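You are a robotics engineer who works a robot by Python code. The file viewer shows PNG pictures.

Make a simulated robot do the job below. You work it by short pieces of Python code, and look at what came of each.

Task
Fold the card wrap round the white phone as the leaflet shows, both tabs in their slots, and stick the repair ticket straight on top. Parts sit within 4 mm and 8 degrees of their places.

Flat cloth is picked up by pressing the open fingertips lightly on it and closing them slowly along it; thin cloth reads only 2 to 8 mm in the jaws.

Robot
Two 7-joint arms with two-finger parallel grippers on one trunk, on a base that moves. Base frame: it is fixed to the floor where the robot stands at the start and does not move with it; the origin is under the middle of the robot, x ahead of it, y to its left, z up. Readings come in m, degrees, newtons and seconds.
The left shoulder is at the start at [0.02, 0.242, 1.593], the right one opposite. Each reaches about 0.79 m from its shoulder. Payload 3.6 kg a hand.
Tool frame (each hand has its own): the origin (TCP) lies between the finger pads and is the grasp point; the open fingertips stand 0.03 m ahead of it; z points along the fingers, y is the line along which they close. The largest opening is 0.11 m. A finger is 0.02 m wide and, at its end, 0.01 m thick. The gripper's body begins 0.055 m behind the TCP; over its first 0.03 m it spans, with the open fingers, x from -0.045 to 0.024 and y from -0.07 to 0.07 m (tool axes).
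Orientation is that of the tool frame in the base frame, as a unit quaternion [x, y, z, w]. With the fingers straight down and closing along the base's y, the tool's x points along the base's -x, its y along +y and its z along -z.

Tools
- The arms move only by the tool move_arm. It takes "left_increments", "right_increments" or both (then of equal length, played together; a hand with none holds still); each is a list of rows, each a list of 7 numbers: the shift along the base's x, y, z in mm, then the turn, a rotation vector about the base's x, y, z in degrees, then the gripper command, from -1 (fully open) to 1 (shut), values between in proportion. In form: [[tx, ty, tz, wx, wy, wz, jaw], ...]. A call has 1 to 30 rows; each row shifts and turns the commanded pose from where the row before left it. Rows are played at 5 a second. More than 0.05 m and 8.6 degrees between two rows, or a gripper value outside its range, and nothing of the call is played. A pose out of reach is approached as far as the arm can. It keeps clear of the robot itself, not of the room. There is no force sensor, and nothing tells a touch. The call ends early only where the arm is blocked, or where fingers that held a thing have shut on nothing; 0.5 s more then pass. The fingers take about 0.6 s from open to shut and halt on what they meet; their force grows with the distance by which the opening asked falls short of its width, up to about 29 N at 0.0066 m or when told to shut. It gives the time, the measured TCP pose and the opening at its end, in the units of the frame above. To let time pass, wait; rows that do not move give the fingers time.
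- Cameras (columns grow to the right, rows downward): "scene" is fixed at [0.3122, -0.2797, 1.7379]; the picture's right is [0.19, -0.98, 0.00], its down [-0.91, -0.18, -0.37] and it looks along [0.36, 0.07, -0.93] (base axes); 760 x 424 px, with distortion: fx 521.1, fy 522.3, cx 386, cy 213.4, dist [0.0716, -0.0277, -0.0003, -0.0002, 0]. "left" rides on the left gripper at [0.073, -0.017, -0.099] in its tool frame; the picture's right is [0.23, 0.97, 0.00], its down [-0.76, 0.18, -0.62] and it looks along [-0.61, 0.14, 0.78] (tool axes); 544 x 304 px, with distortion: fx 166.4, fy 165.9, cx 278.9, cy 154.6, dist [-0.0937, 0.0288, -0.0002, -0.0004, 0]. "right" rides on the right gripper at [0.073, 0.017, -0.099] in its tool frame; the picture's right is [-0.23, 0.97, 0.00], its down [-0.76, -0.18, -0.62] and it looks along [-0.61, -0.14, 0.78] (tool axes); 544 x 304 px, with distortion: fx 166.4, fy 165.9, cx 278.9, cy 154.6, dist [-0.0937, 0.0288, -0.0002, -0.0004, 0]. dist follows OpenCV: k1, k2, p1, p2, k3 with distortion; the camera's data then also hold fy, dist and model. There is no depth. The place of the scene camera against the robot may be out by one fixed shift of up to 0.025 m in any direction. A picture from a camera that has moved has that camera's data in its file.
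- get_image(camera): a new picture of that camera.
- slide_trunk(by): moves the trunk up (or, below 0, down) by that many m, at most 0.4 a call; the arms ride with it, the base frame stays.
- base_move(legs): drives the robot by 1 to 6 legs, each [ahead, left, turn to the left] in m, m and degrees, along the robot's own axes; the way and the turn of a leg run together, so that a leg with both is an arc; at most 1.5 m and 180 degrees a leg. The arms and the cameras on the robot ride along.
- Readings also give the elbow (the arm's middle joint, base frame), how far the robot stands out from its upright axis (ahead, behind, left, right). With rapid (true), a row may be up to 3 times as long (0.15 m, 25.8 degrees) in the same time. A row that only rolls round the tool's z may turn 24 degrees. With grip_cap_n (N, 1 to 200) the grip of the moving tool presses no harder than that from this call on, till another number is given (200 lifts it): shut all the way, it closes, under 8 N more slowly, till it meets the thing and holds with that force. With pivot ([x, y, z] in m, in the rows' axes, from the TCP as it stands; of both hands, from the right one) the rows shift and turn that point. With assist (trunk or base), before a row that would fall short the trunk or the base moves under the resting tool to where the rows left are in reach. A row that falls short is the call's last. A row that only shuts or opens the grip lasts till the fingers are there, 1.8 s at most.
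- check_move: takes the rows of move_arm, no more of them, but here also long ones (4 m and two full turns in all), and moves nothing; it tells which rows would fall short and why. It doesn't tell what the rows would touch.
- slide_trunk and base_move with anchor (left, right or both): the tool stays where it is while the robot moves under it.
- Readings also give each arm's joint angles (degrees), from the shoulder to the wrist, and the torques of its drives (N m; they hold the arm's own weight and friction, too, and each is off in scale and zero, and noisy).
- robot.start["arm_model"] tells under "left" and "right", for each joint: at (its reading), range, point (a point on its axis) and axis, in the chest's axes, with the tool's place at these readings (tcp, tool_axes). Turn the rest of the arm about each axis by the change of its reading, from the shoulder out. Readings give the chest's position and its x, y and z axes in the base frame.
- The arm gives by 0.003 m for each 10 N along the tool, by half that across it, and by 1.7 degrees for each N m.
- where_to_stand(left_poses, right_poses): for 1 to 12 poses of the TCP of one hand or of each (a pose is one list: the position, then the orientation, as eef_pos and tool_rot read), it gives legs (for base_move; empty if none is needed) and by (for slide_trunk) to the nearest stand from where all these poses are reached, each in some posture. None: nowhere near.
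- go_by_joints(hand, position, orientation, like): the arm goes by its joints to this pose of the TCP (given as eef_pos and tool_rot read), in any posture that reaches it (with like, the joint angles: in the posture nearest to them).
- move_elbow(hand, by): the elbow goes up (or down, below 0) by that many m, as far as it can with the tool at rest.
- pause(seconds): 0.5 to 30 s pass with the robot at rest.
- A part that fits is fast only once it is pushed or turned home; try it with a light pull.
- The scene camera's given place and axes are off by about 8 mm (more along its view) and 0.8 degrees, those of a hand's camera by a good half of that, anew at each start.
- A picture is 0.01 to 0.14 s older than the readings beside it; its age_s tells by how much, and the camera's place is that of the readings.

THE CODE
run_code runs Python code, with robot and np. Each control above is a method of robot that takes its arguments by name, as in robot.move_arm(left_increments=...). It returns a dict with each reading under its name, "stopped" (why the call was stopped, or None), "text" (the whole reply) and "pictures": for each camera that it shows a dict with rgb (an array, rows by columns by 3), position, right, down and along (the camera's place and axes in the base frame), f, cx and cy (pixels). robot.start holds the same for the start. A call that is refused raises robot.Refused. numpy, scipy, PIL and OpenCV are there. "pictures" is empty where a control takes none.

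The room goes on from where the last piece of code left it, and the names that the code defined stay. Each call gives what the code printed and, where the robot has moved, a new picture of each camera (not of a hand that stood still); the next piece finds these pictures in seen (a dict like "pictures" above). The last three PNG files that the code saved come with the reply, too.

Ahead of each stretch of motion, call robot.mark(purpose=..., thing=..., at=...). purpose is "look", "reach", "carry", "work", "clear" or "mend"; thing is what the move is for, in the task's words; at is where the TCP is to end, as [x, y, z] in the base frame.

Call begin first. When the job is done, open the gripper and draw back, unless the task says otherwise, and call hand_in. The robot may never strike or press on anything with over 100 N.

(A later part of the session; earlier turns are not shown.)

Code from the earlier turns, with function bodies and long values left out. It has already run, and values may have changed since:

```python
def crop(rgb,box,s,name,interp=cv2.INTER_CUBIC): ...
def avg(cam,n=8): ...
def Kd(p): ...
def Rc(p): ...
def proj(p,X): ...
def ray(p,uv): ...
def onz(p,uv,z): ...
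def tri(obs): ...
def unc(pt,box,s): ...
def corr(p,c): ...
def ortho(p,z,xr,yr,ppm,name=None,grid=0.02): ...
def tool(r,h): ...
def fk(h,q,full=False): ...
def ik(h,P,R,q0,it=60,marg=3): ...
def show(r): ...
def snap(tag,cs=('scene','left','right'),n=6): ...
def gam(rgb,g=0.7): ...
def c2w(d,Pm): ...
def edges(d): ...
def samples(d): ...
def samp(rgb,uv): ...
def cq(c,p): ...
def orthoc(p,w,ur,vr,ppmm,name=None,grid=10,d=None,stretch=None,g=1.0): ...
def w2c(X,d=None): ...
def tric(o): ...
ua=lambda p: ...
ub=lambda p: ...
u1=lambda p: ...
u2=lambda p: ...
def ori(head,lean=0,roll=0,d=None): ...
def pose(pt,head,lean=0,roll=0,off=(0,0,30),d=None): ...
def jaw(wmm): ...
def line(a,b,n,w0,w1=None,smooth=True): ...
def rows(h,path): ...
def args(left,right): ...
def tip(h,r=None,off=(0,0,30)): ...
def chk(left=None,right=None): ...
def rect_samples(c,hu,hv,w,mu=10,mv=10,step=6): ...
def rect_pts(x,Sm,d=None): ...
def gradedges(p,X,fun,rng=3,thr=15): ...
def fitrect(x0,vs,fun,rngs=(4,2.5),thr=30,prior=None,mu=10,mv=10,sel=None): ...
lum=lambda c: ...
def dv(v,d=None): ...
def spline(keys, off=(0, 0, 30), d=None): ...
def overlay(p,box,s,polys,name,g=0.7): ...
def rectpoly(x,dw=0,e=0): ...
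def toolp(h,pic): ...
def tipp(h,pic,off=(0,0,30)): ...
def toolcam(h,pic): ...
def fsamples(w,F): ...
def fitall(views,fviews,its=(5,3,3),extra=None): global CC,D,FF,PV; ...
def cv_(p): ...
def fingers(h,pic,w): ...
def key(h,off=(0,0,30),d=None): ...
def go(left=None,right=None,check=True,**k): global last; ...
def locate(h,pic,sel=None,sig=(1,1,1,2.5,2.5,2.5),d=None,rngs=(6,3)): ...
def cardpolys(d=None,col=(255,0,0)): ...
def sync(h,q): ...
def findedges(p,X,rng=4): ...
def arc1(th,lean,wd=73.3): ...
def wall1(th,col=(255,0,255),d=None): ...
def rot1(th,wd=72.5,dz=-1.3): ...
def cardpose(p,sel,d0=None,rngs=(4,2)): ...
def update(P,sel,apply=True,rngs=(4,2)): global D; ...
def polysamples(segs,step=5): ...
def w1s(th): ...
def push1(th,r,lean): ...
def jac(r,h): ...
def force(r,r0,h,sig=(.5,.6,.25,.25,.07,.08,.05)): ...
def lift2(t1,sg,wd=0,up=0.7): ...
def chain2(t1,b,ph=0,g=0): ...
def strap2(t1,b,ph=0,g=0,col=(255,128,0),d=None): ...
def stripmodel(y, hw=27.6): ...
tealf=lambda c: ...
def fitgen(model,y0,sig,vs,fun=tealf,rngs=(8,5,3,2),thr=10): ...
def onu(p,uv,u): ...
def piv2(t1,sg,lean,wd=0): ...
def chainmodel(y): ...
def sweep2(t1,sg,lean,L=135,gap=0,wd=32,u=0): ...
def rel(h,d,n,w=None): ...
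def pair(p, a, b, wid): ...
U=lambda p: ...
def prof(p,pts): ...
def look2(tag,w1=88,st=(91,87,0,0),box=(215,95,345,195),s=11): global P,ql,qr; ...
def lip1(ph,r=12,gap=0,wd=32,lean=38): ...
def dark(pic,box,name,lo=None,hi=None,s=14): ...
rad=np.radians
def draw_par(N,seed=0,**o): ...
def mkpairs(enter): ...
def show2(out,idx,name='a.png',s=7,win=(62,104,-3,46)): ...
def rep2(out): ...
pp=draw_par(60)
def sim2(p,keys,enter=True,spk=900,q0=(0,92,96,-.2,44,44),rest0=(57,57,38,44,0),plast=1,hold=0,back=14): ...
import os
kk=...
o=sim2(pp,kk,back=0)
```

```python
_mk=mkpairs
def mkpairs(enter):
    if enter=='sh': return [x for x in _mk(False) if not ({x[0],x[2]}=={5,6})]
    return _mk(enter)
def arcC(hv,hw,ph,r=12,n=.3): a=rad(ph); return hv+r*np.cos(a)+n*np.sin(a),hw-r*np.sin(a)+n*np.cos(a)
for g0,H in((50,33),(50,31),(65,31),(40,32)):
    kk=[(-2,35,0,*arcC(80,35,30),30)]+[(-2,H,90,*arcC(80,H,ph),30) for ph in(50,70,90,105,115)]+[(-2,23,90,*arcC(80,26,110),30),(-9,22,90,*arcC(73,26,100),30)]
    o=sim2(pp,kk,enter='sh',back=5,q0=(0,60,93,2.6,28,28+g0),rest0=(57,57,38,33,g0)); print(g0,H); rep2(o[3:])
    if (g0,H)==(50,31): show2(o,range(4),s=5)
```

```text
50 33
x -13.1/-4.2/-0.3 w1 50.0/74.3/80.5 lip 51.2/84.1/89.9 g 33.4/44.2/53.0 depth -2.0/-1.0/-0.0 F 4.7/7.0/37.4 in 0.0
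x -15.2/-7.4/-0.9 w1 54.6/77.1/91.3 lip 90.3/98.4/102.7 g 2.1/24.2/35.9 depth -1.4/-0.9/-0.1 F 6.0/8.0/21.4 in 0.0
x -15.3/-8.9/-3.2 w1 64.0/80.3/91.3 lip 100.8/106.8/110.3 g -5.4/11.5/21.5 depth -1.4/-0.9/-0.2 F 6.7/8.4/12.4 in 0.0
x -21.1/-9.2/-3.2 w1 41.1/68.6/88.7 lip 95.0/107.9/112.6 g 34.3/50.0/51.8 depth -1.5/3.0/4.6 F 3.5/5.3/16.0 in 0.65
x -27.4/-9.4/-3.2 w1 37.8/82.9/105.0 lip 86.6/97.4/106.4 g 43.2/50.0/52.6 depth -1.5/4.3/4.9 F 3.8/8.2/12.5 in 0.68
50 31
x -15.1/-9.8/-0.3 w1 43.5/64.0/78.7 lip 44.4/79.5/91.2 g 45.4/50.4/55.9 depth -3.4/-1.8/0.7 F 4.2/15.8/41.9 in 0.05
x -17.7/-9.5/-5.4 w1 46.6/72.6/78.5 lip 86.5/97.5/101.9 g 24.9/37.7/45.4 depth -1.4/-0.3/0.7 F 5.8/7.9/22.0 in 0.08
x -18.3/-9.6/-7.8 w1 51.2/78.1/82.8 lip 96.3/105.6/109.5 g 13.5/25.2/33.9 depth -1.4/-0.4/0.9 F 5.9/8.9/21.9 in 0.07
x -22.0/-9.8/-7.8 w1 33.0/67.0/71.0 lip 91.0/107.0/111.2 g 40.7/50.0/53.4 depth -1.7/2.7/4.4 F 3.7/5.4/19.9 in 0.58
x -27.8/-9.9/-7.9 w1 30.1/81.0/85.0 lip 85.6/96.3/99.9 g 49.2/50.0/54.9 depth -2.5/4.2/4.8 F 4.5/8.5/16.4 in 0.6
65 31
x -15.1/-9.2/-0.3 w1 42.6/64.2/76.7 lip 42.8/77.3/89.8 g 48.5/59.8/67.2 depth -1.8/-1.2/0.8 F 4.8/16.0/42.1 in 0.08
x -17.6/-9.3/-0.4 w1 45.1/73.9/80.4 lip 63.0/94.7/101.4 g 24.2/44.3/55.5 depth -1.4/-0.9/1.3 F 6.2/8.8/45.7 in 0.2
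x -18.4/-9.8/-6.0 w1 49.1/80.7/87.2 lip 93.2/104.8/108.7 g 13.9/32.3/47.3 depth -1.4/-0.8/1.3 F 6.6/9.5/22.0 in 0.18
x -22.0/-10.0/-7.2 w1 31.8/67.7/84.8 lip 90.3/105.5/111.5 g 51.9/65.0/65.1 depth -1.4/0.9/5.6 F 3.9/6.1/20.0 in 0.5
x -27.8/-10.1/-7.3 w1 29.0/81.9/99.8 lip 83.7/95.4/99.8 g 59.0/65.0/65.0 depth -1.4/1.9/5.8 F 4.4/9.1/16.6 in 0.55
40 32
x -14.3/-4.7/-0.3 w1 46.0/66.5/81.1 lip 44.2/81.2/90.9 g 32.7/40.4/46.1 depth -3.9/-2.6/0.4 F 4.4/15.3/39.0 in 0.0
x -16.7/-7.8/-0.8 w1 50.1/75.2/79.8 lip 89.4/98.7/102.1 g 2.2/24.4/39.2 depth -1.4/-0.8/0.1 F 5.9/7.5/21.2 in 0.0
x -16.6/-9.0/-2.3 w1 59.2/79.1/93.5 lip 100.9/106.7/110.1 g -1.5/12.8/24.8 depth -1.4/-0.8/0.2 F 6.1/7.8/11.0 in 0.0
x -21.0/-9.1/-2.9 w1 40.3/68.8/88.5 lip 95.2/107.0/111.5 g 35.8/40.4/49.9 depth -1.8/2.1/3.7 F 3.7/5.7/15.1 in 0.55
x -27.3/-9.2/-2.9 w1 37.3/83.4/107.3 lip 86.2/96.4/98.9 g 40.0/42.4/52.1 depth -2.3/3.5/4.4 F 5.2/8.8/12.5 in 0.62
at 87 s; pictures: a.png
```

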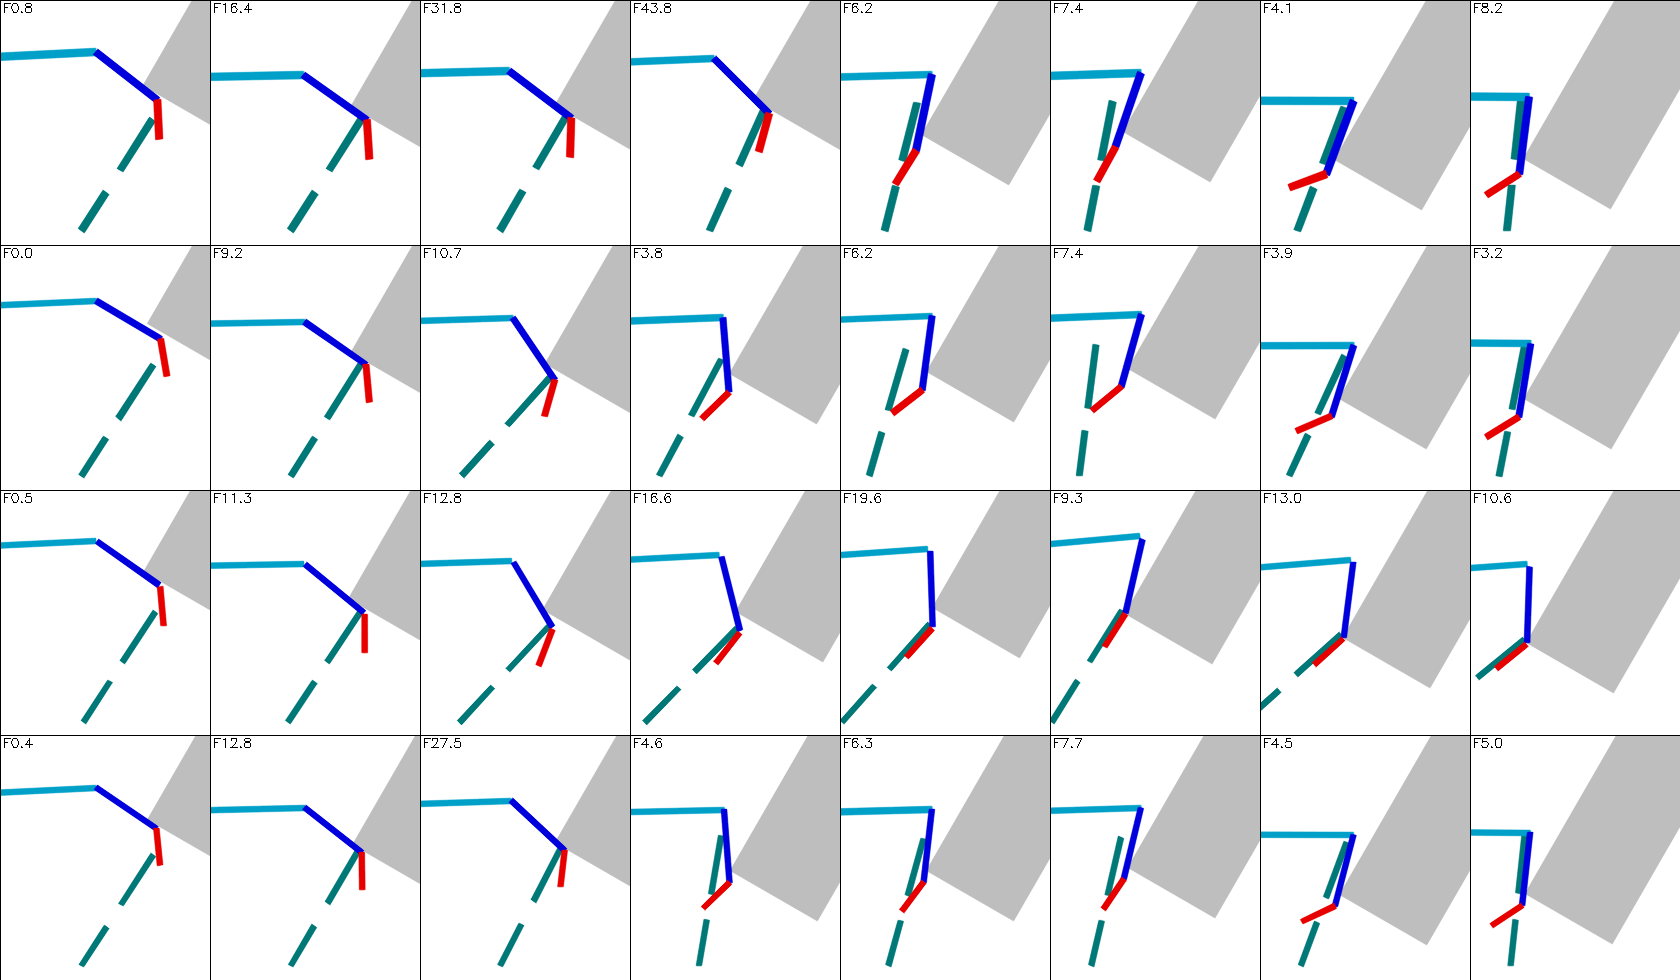

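```python
kk=[(0,23,0,104,13,38),(0,35,90,95,14,40),(0,37,90,82,12.5,44),(0,27,90,81,13,45),(0,38,90,80,11,30),(0,36,90,76,8,20),(0,28,90,76,7,20),(0,20,90,76,7,20),(-3,21,90,74,8,20)]
o=sim2(pp,kk,enter=False,back=0); rep2(o); show2(o,range(5),s=5); print(np.percentile(np.degrees(o[4]['rest'][4]),[10,50,90]))
```

```text
x -0.0/-0.0/-0.0 w1 79.7/91.3/91.8 lip 43.3/44.4/44.6 g -0.0/0.0/0.0 depth -22.0/-21.6/-19.5 F 0.0/0.0/0.0 in 0.0
x -0.4/-0.3/-0.0 w1 56.9/57.0/57.2 lip 40.7/41.1/47.1 g -0.0/0.0/5.1 depth -7.6/-6.9/-6.1 F 0.0/0.0/0.4 in 0.0
x -0.6/-0.3/-0.1 w1 68.9/72.5/76.1 lip 48.1/55.6/68.6 g 31.2/47.4/66.7 depth -5.8/-4.7/-2.8 F 2.9/3.6/4.8 in 0.0
x -0.6/-0.3/-0.1 w1 70.9/73.4/76.2 lip 20.2/33.6/53.4 g 82.2/102.1/113.0 depth -6.4/-5.1/-3.1 F 7.0/10.9/12.3 in 0.0
x -0.7/-0.4/-0.1 w1 73.4/77.6/81.7 lip 55.4/64.0/75.5 g 44.8/56.4/65.0 depth -4.2/-3.1/-2.0 F 3.9/5.1/6.3 in 0.0
x -2.4/-0.5/-0.1 w1 83.4/93.5/98.5 lip 81.0/87.8/96.4 g 20.8/41.9/50.7 depth -3.7/-1.9/-1.0 F 7.6/9.8/12.2 in 0.0
x -3.0/-0.8/-0.3 w1 78.2/92.2/101.5 lip 81.4/93.4/101.8 g 20.0/38.7/49.8 depth -1.9/-1.1/-0.6 F 6.9/9.2/14.1 in 0.02
x -3.7/-1.4/-0.3 w1 76.2/83.8/113.1 lip 85.5/104.3/109.7 g 26.1/45.2/78.5 depth -1.2/-0.6/4.6 F 6.6/9.0/18.8 in 0.35
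x -5.7/-2.7/-0.7 w1 78.8/94.0/118.6 lip 81.7/100.5/107.1 g 27.2/49.5/73.8 depth -1.4/-0.6/4.7 F 7.7/10.0/19.6 in 0.37
[35.1773 47.7946 54.7147]
at 87 s; pictures: a.png
```

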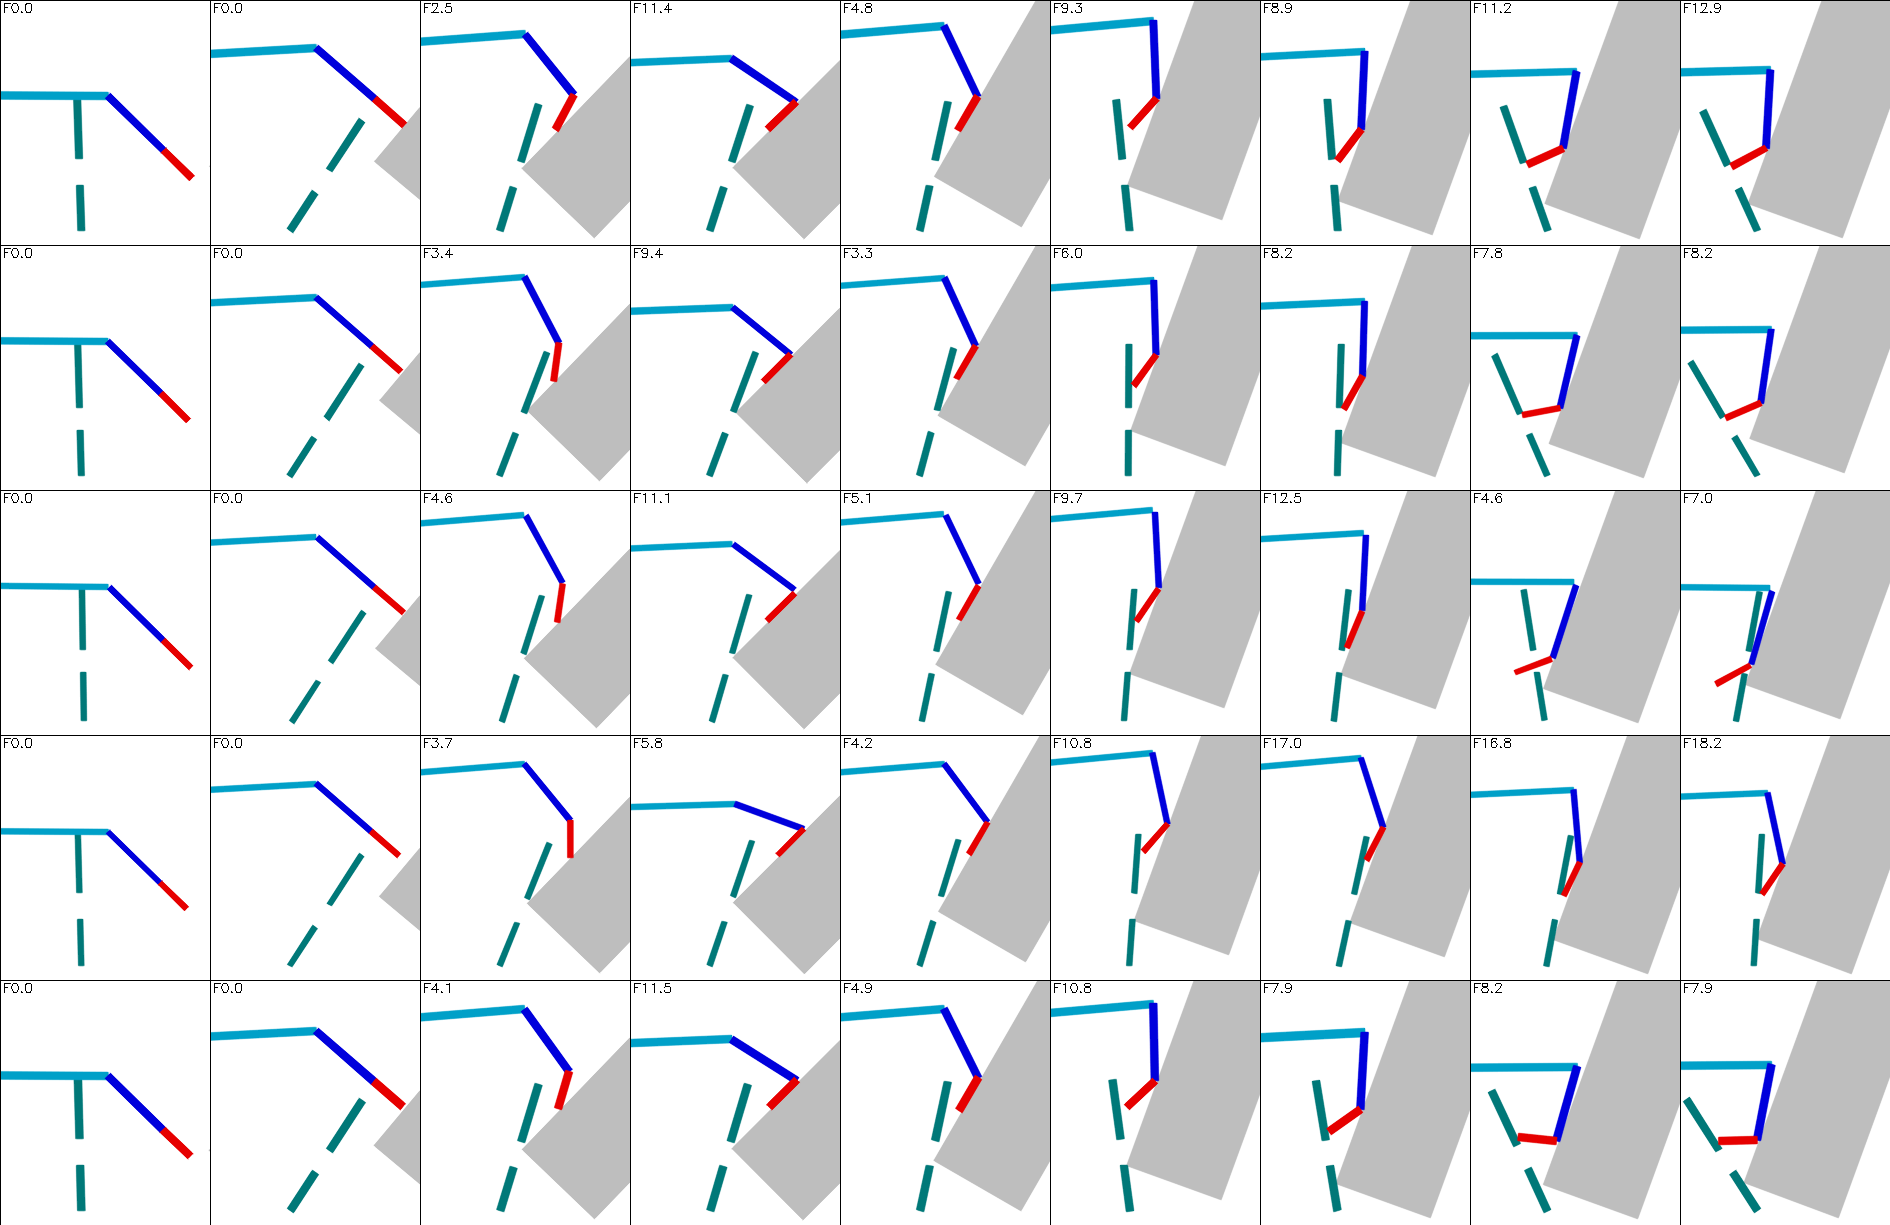

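```python
kk=[(0,22,0,100,7,22),(0,22,0,94,6.5,22),(0,22,0,90,7,24),(0,21,0,87.5,9,30),(0,21,0,87,13,40),(0,21,0,87.5,17,45),(0,21,0,88,20,45),(0,21,0,88,22,45),(0,21,0,100,18,40)]
o=sim2(pp,kk,enter=False,back=0); rep2(o); show2(o,range(4),s=5); print(np.percentile(np.degrees(o[-1]['rest'][4]),[0,10,25,50,90]))
```

```text
x -0.0/-0.0/-0.0 w1 80.0/91.2/91.7 lip 44.3/44.4/44.7 g -0.0/0.0/0.0 depth -22.1/-21.7/-19.5 F 0.0/0.0/0.0 in 0.0
x -0.1/-0.1/-0.0 w1 78.3/81.3/82.6 lip 50.2/61.8/66.3 g -43.6/-33.6/6.9 depth -17.5/-16.7/-14.8 F 3.5/5.3/6.7 in 0.0
x -0.1/-0.1/-0.0 w1 73.5/82.0/82.8 lip 45.0/79.4/82.7 g -73.4/-63.4/61.1 depth -13.7/-12.8/-10.1 F 3.8/6.2/8.4 in 0.0
x -0.1/-0.1/-0.0 w1 72.6/82.3/83.1 lip 44.4/88.1/92.0 g -97.9/-90.4/75.8 depth -11.4/-10.5/-8.1 F 4.5/7.0/8.7 in 0.0
x -0.1/-0.1/-0.0 w1 58.0/82.4/83.2 lip 34.3/83.9/88.6 g -122.2/-113.0/96.0 depth -11.1/-10.0/-2.9 F 4.5/6.9/8.9 in 0.0
x -0.1/-0.1/-0.0 w1 60.1/82.3/83.1 lip 16.3/74.5/78.2 g -140.6/-121.2/119.0 depth -11.5/-10.3/-1.5 F 7.3/9.6/11.1 in 0.0
x -0.1/-0.1/-0.0 w1 63.2/81.1/82.2 lip 1.3/67.0/72.0 g -151.9/-119.5/133.1 depth -11.4/-9.6/-1.6 F 6.8/11.7/13.4 in 0.0
x -0.1/-0.1/-0.0 w1 65.4/80.0/81.6 lip -5.1/62.1/69.2 g -160.4/-124.9/139.4 depth -10.5/-8.6/-1.8 F 6.4/13.2/15.1 in 0.0
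x -0.2/-0.1/-0.0 w1 57.0/74.3/80.4 lip 3.2/28.4/46.2 g -66.6/-31.4/58.1 depth -20.0/-18.7/-9.4 F 2.2/4.6/6.3 in 0.0
[ 0.      0.      0.      0.     71.1483]
at 87 s; pictures: a.png
```

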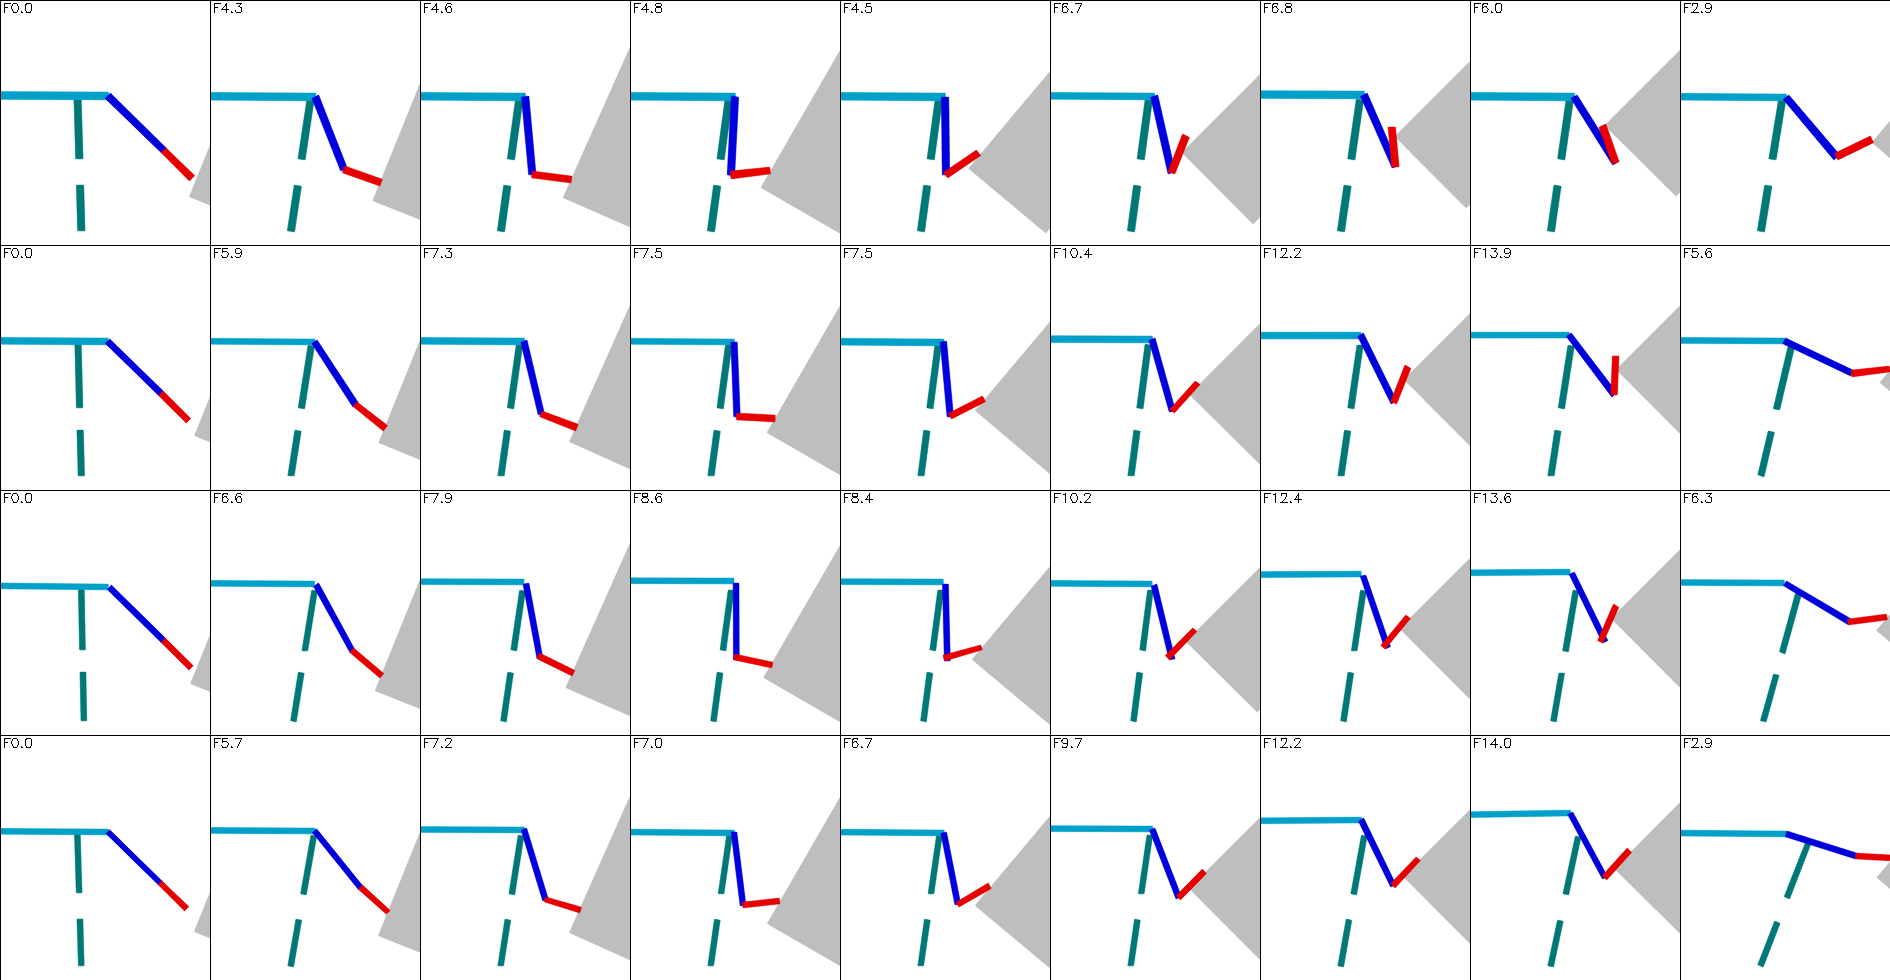

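```python
kk=[(-2,36,90,97.5,25,38),(-2,37,90,91,18.5,38),(-2,38,90,83,13,38),(-2,30,90,84,13.5,45),(-2,23,90,87,17.5,45),(-2,29,90,85,12.5,42),(-2,30,90,81.5,8,27),(-2,29,90,77,6,20),(-2,20,90,76,6,20),(-4,21,90,74,8,20)]
o=sim2(pp,kk,enter=False,back=3,q0=(0,57,93,3,41,41)); rep2(o); show2(o,range(5),s=4.5); print(np.percentile(np.degrees(o[-1]['rest'][4]),[0,10,25,50,90]))
```

```text
x -0.0/-0.0/-0.0 w1 57.0/57.0/57.0 lip 40.5/40.8/41.2 g -0.0/0.0/0.6 depth -5.4/-4.8/-3.9 F 0.0/0.0/0.0 in 0.0
x -1.3/-0.0/-0.0 w1 59.2/66.8/68.5 lip 53.1/57.2/59.7 g 10.2/19.6/30.7 depth -5.7/-4.9/-3.4 F 1.0/1.4/2.9 in 0.0
x -3.1/-0.3/-0.0 w1 66.7/70.6/78.0 lip 57.6/63.2/76.9 g 23.6/34.8/47.8 depth -3.0/-2.4/-1.5 F 1.5/2.3/4.2 in 0.0
x -3.4/-0.3/-0.0 w1 60.9/66.6/72.0 lip 33.5/39.8/64.5 g 57.7/80.3/96.9 depth -3.2/-2.6/-1.5 F 2.3/3.7/6.2 in 0.0
x -3.4/-0.2/-0.0 w1 57.0/61.4/63.9 lip -2.4/3.2/36.5 g 90.8/120.8/134.1 depth -3.2/-2.1/-1.3 F 4.0/5.4/11.2 in 0.0
x -3.5/-0.2/-0.0 w1 57.7/61.7/67.4 lip 29.6/34.9/55.7 g 66.3/89.2/98.8 depth -3.8/-1.7/-1.3 F 1.6/2.7/11.5 in 0.0
x -3.4/-0.3/-0.1 w1 65.3/70.9/79.4 lip 50.8/58.1/76.9 g 34.8/65.0/68.7 depth -4.4/-1.4/-1.1 F 3.1/5.3/7.8 in 0.0
x -3.7/-0.7/-0.1 w1 77.9/83.1/94.2 lip 72.7/80.4/94.3 g 11.3/40.4/52.3 depth -1.5/-1.2/-0.9 F 4.8/8.5/10.5 in 0.0
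x -3.8/-0.7/-0.2 w1 77.8/85.7/101.9 lip 75.2/84.7/97.5 g 8.1/44.3/56.9 depth -1.5/-1.2/-0.7 F 8.4/13.5/16.8 in 0.05
x -6.0/-2.3/-0.4 w1 78.9/91.7/109.2 lip 73.3/84.8/98.7 g 6.8/47.4/64.9 depth -2.2/-1.1/-0.6 F 9.0/15.7/20.4 in 0.07
[26.1045 40.7304 44.8478 59.5921 68.0076]
at 87 s; pictures: a.png
```

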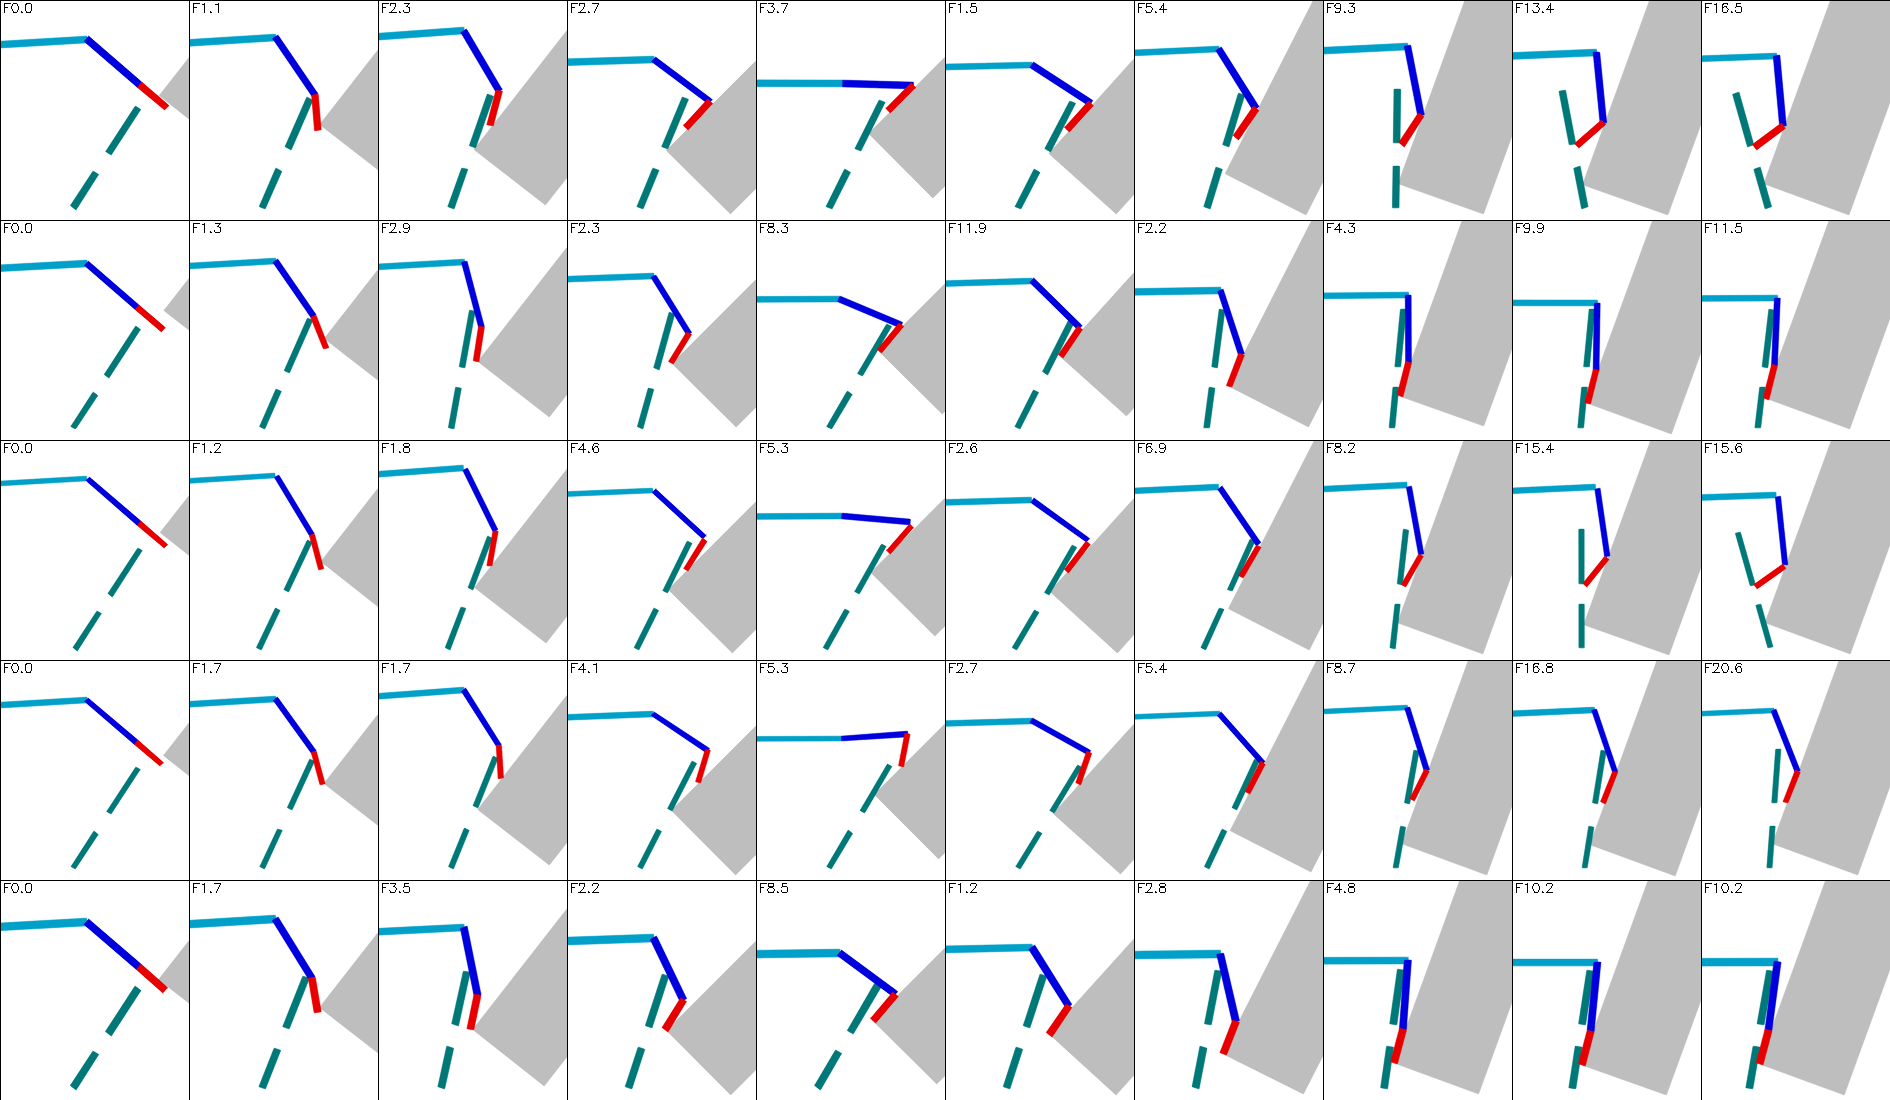

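```python
kA=[(0,23,0,99,14.5,32),(0,23,0,92,8,26),(-1,32,90,87,9.5,32),(-2,42,90,83,12.5,43),(-3,33,90,81,13,45),(-4,25,90,79,13.5,45),(-5,19,90,78.5,14,45),(-4,21,90,88,13,42),(-3,21,90,101,15,35)]
o=sim2(pp,kA,enter=False,back=3); rep2(o); show2(o,range(5),s=4.5); print(np.percentile(np.degrees(o[-1]['rest'][4]),[0,10,25,50,90]))
for g0,H in((55,27),(55,29),(55,31),(42,29),(42,31),(68,29)):
    kk=[(-2,23,0,*arcC(80,26.5,30),30),(-2,23,0,*arcC(80,26.5,50),30)]+[(-2,H,90,*arcC(80,H,ph),30) for ph in(65,85,105)]+[(-2,23,90,*arcC(80,26,108),30),(-6,22,90,*arcC(76,26,104),30)]
    o=sim2(pp,kk,enter='sh',back=5,q0=(0,85,93,-.2,28,28+g0),rest0=(57,57,38,33,g0)); print(g0,H); rep2(o[4::2])
    if (g0,H)==(55,29): show2(o,range(4),s=5,name='b.png')
```

```text
x -0.0/-0.0/-0.0 w1 79.7/91.3/91.8 lip 43.3/44.4/44.6 g -0.0/0.0/0.0 depth -22.0/-21.6/-19.5 F 0.0/0.0/0.0 in 0.0
x -0.0/-0.0/-0.0 w1 80.4/91.4/91.9 lip 60.6/63.7/66.1 g 8.5/11.2/22.0 depth -14.6/-13.7/-12.2 F 0.8/0.9/1.3 in 0.0
x -1.9/-1.2/-0.5 w1 70.9/76.5/78.2 lip 62.6/71.0/73.8 g 17.3/23.0/36.6 depth -7.8/-6.9/-6.0 F 1.2/1.7/2.4 in 0.0
x -2.2/-1.7/-0.8 w1 62.5/65.6/68.7 lip 38.3/45.5/55.5 g 0.1/8.8/19.7 depth -7.7/-6.0/-4.7 F 0.6/1.3/2.0 in 0.0
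x -2.2/-1.7/-0.8 w1 65.9/70.3/74.5 lip 8.4/20.9/61.5 g -48.9/56.5/95.8 depth -10.3/-7.9/-6.5 F 3.5/5.8/9.6 in 0.0
x -2.3/-1.7/-0.8 w1 69.3/77.5/81.9 lip -20.8/-10.0/53.6 g -54.4/89.1/134.7 depth -12.5/-9.9/-7.2 F 4.9/7.0/17.8 in 0.0
x -2.7/-1.8/-0.8 w1 65.1/78.6/83.2 lip -36.5/-32.2/33.3 g -33.4/75.4/144.5 depth -13.6/-10.1/-6.5 F 6.9/8.3/25.0 in 0.0
x -2.7/-1.7/-0.8 w1 57.0/57.0/57.0 lip -17.1/-3.7/6.7 g -32.1/-1.9/87.2 depth -6.8/-5.5/-2.5 F 1.8/2.2/4.2 in 0.0
x -2.7/-1.8/-0.9 w1 54.4/55.7/56.4 lip 8.4/12.1/16.0 g 0.0/41.9/68.3 depth -11.5/-10.0/-8.7 F 0.0/0.0/0.0 in 0.0
[ 0.      0.     30.1773 40.4931 75.0806]
55 27
x -9.1/-8.2/-7.2 w1 69.4/71.2/73.0 lip 97.5/100.6/104.2 g 12.5/24.1/30.7 depth -1.4/-1.2/-1.0 F 6.6/7.6/9.5 in 0.0
x -12.8/-9.2/-7.3 w1 68.5/76.7/80.2 lip 95.4/99.5/103.3 g -0.1/16.3/32.0 depth -1.4/-1.2/-1.0 F 8.1/9.8/11.8 in 0.0
55 29
x -9.2/-8.2/-6.3 w1 70.6/72.0/76.0 lip 96.8/100.0/103.7 g 10.4/24.0/37.6 depth -1.4/-1.1/-0.1 F 6.6/8.2/10.2 in 0.07
x -12.8/-9.8/-7.2 w1 69.0/78.3/86.5 lip 92.1/98.2/103.3 g 0.0/23.8/65.8 depth -1.4/-1.1/-0.3 F 8.2/10.5/15.9 in 0.07
55 31
x -7.9/-6.5/-3.5 w1 74.5/78.0/85.0 lip 96.7/100.5/104.0 g 4.7/36.3/46.4 depth -0.6/1.2/3.2 F 6.6/7.8/11.3 in 0.58
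x -8.3/-7.1/-3.4 w1 79.6/81.3/99.4 lip 97.7/99.8/103.8 g -11.0/55.0/57.0 depth -0.8/4.8/5.4 F 7.0/10.6/12.8 in 0.73
42 29
x -8.4/-7.6/-6.5 w1 71.6/73.3/75.0 lip 98.1/101.2/104.4 g 4.3/14.4/21.3 depth -1.4/-1.2/-1.0 F 6.4/7.3/9.3 in 0.02
x -9.9/-7.9/-6.6 w1 74.9/79.8/82.0 lip 96.2/99.6/103.1 g -0.6/2.8/14.5 depth -1.4/-1.2/-1.0 F 8.4/10.2/12.1 in 0.02
42 31
x -8.0/-6.7/-3.0 w1 73.9/76.0/84.6 lip 97.1/100.5/104.7 g -1.8/17.2/31.1 depth -1.4/-0.4/1.3 F 6.4/7.9/11.6 in 0.13
x -10.0/-7.4/-2.9 w1 77.2/82.1/100.8 lip 96.0/99.8/103.9 g -16.3/42.0/68.4 depth -1.4/-0.4/4.2 F 7.3/10.0/13.3 in 0.38
68 29
x -10.0/-8.5/-5.4 w1 70.9/74.5/77.8 lip 96.7/100.6/104.0 g 20.3/44.2/66.4 depth -1.4/-0.2/5.2 F 6.0/8.1/11.0 in 0.38
x -13.7/-9.7/-5.9 w1 75.8/83.1/87.4 lip 91.3/97.7/101.6 g 13.3/68.0/76.2 depth -1.3/-0.4/5.8 F 8.3/11.8/15.9 in 0.38
at 87 s; pictures: a.png, b.png
```

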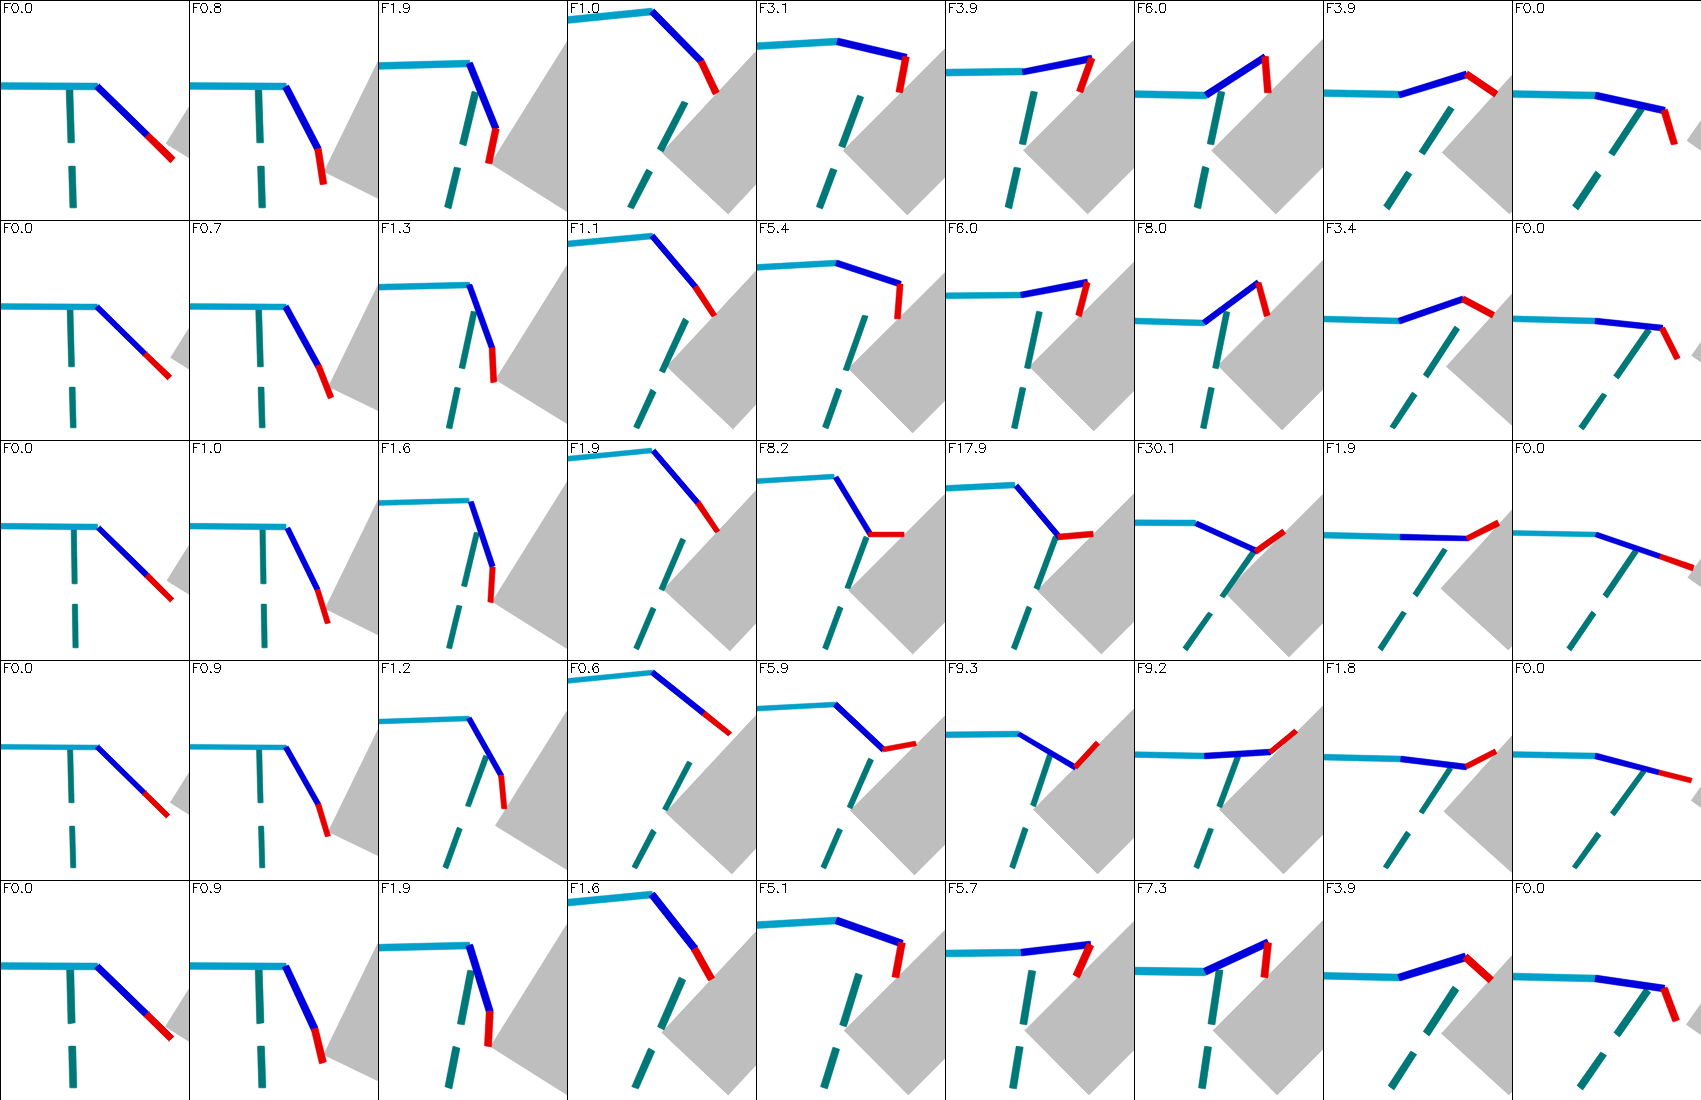

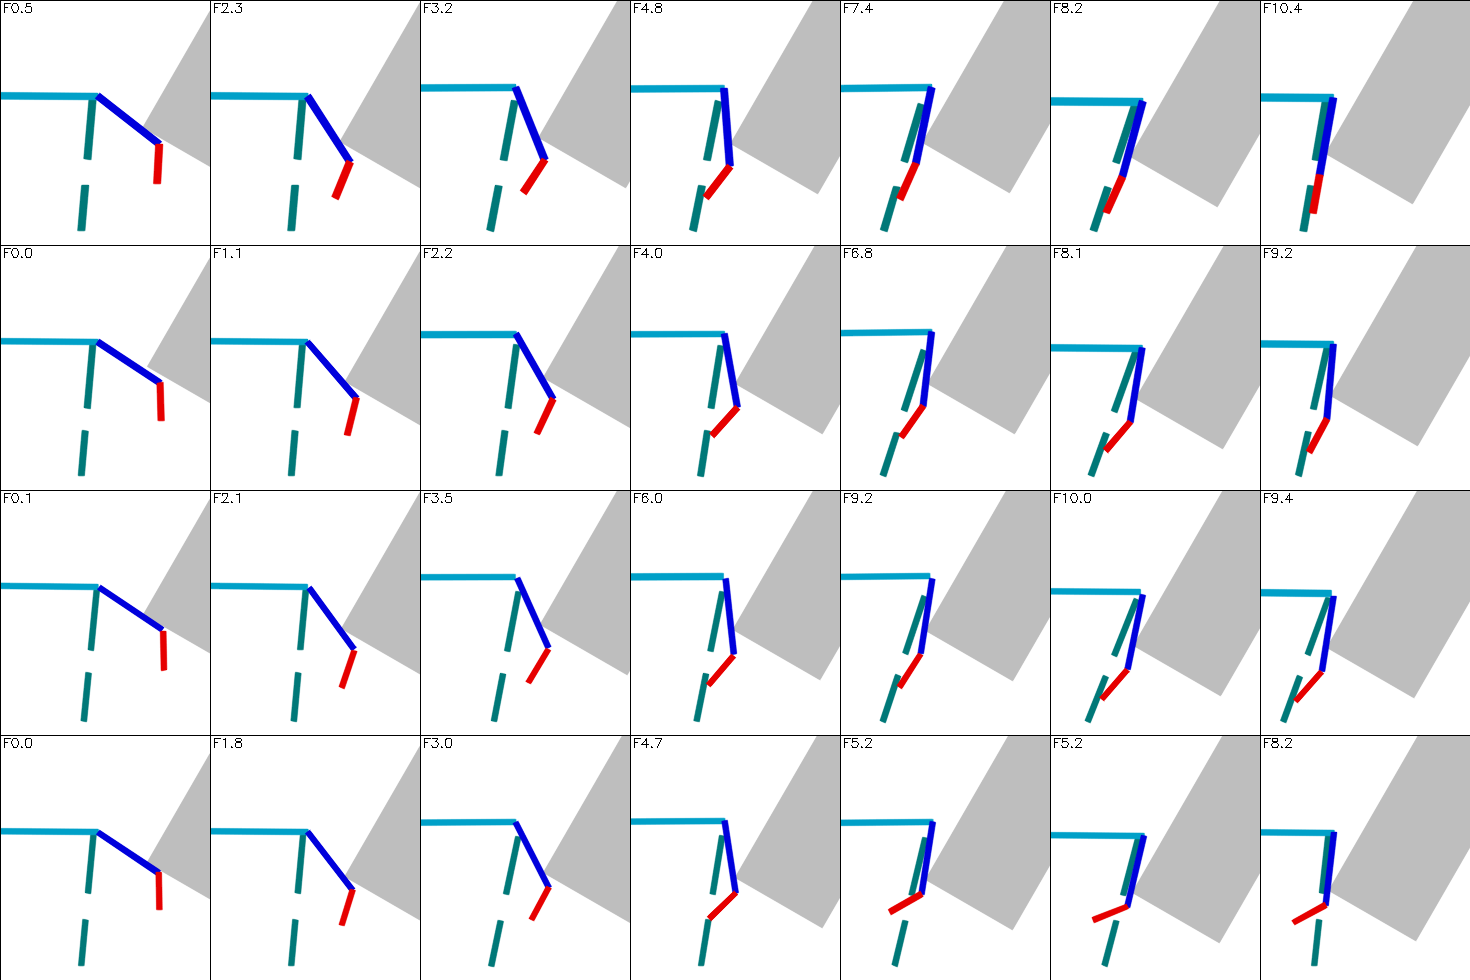

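```python
kA=[(0,23,0,99,14.5,32),(0,24,0,92,8,26),(0,32,90,86,7,22),(1,19,90,86,7.5,25),(1,16,90,86.5,12,38),(1,16,90,87.5,17,45),(1,16,90,88.5,21,45),(1,18,90,94,17,42),(0,21,90,104,15,35)]
o=sim2(pp,kA,enter=False,back=3); rep2(o); show2(o,range(5),s=4.5); print(np.percentile(np.degrees(o[-1]['rest'][4]),[0,10,25,50,90]),[abs(x['Fp']).mean().round() for x in o])
for g0,H in((55,32.5),(55,34),(42,32.5),(42,34),(68,31),(68,32.5)):
    kk=[(-2,23,0,*arcC(80,26.5,30),30),(-2,23,0,*arcC(80,26.5,55),30)]+[(-2,H,90,*arcC(80,H,ph),30) for ph in(68,85,100)]+[(-2,23,90,*arcC(80,26,104),30),(-6,22,90,*arcC(76,26,104),30)]
    o=sim2(pp,kk,enter='sh',back=5,q0=(0,85,93,-.2,28,28+g0),rest0=(57,57,38,33,g0)); print(g0,H); rep2(o[4::2])
```

```text
x -0.0/-0.0/-0.0 w1 79.7/91.3/91.8 lip 43.3/44.4/44.6 g -0.0/0.0/0.0 depth -22.0/-21.6/-19.5 F 0.0/0.0/0.0 in 0.0
x -0.0/-0.0/-0.0 w1 80.5/90.9/91.9 lip 60.5/63.6/66.0 g 8.5/11.2/22.0 depth -14.4/-13.6/-12.1 F 0.7/0.9/1.2 in 0.0
x -2.1/-1.4/-0.6 w1 74.9/76.5/78.1 lip 73.9/76.9/78.5 g 16.3/20.7/32.0 depth -7.6/-6.5/-5.5 F 2.2/3.3/4.1 in 0.0
x -2.2/-1.4/-0.7 w1 72.6/74.4/76.3 lip 66.4/69.5/73.0 g 38.5/42.1/45.5 depth -8.2/-7.5/-6.5 F 7.4/8.6/10.9 in 0.0
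x -2.2/-1.4/-0.7 w1 68.1/71.4/74.2 lip 47.2/51.7/58.3 g 67.9/73.0/77.6 depth -8.5/-7.3/-6.1 F 13.8/15.5/17.5 in 0.0
x -2.2/-1.4/-0.7 w1 56.9/66.1/72.6 lip 19.4/30.2/41.6 g 89.9/100.8/111.8 depth -8.8/-6.6/-3.3 F 15.3/18.0/19.9 in 0.0
x -2.1/-1.4/-0.4 w1 56.7/59.5/71.5 lip -35.7/-28.8/-2.4 g 133.1/157.1/164.2 depth -8.3/-1.4/-1.1 F 9.6/12.9/18.1 in 0.0
x -2.1/-1.4/-0.4 w1 54.3/57.0/66.9 lip -3.6/4.4/12.3 g 111.2/120.8/128.9 depth -10.2/-6.0/-4.8 F 3.2/4.7/6.6 in 0.0
x -2.2/-1.4/-0.4 w1 55.2/56.5/67.3 lip 6.3/11.1/23.2 g 42.6/54.2/81.6 depth -15.1/-13.4/-9.9 F 0.0/4.7/6.5 in 0.0
[62.136  67.6788 78.9551 83.0036 87.9729] [np.float64(6.0), np.float64(4.0), np.float64(4.0), np.float64(17.0), np.float64(24.0), np.float64(24.0), np.float64(15.0), np.float64(10.0), np.float64(8.0)]
55 32.5
x -7.4/-6.6/-5.8 w1 74.5/76.4/78.8 lip 92.9/96.5/99.8 g 28.9/37.2/40.8 depth -0.2/0.6/1.8 F 6.2/7.1/8.6 in 0.32
x -8.2/-6.9/-6.0 w1 80.3/81.9/85.1 lip 97.1/99.0/101.0 g 55.0/55.0/69.0 depth 4.5/5.1/5.5 F 7.6/11.0/13.3 in 0.95
55 34
x -7.8/-7.0/-6.0 w1 75.1/77.3/80.9 lip 91.6/95.7/98.7 g 21.7/32.1/37.7 depth -1.1/-0.3/0.3 F 6.8/7.9/9.1 in 0.02
x -8.1/-7.2/-6.3 w1 79.3/81.3/83.8 lip 98.3/99.7/102.1 g 55.0/55.0/66.4 depth 4.6/5.1/5.6 F 7.5/10.5/12.9 in 0.97
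42 32.5
x -7.0/-6.1/-5.2 w1 75.8/76.5/78.7 lip 94.1/96.9/99.9 g 16.3/28.3/32.2 depth -0.6/0.2/1.1 F 5.9/6.8/8.6 in 0.17
x -8.0/-6.4/-5.4 w1 81.9/84.3/95.6 lip 95.7/97.9/104.6 g 5.1/46.3/63.4 depth -0.1/4.2/5.3 F 8.2/11.4/13.3 in 0.8
42 34
x -7.2/-6.4/-5.7 w1 75.5/76.4/78.2 lip 93.3/96.2/99.3 g 15.1/23.0/27.5 depth -1.1/-0.5/0.0 F 6.2/7.2/8.6 in 0.02
x -8.5/-6.7/-5.8 w1 81.3/83.5/93.6 lip 96.8/98.8/103.1 g 42.0/47.1/65.8 depth 0.4/4.2/5.3 F 7.8/10.9/13.3 in 0.8
68 31
x -7.5/-6.5/-5.3 w1 74.5/76.7/78.9 lip 93.0/97.2/101.2 g 46.9/52.7/66.0 depth 0.9/2.3/5.2 F 5.3/6.9/8.2 in 0.87
x -7.7/-6.7/-5.5 w1 80.6/82.1/86.5 lip 95.8/98.7/100.1 g 68.0/68.0/74.8 depth 5.4/5.8/6.2 F 7.8/11.2/14.2 in 0.98
68 32.5
x -8.0/-7.3/-6.5 w1 74.7/77.3/80.2 lip 91.9/96.0/99.2 g 37.2/47.0/51.6 depth -0.2/0.7/2.1 F 6.7/7.6/8.8 in 0.42
x -8.2/-7.6/-6.6 w1 78.7/80.2/82.3 lip 98.2/100.3/101.8 g 68.0/68.0/75.5 depth 5.3/5.8/6.2 F 6.4/10.2/12.8 in 1.0
at 87 s; pictures: a.png
```

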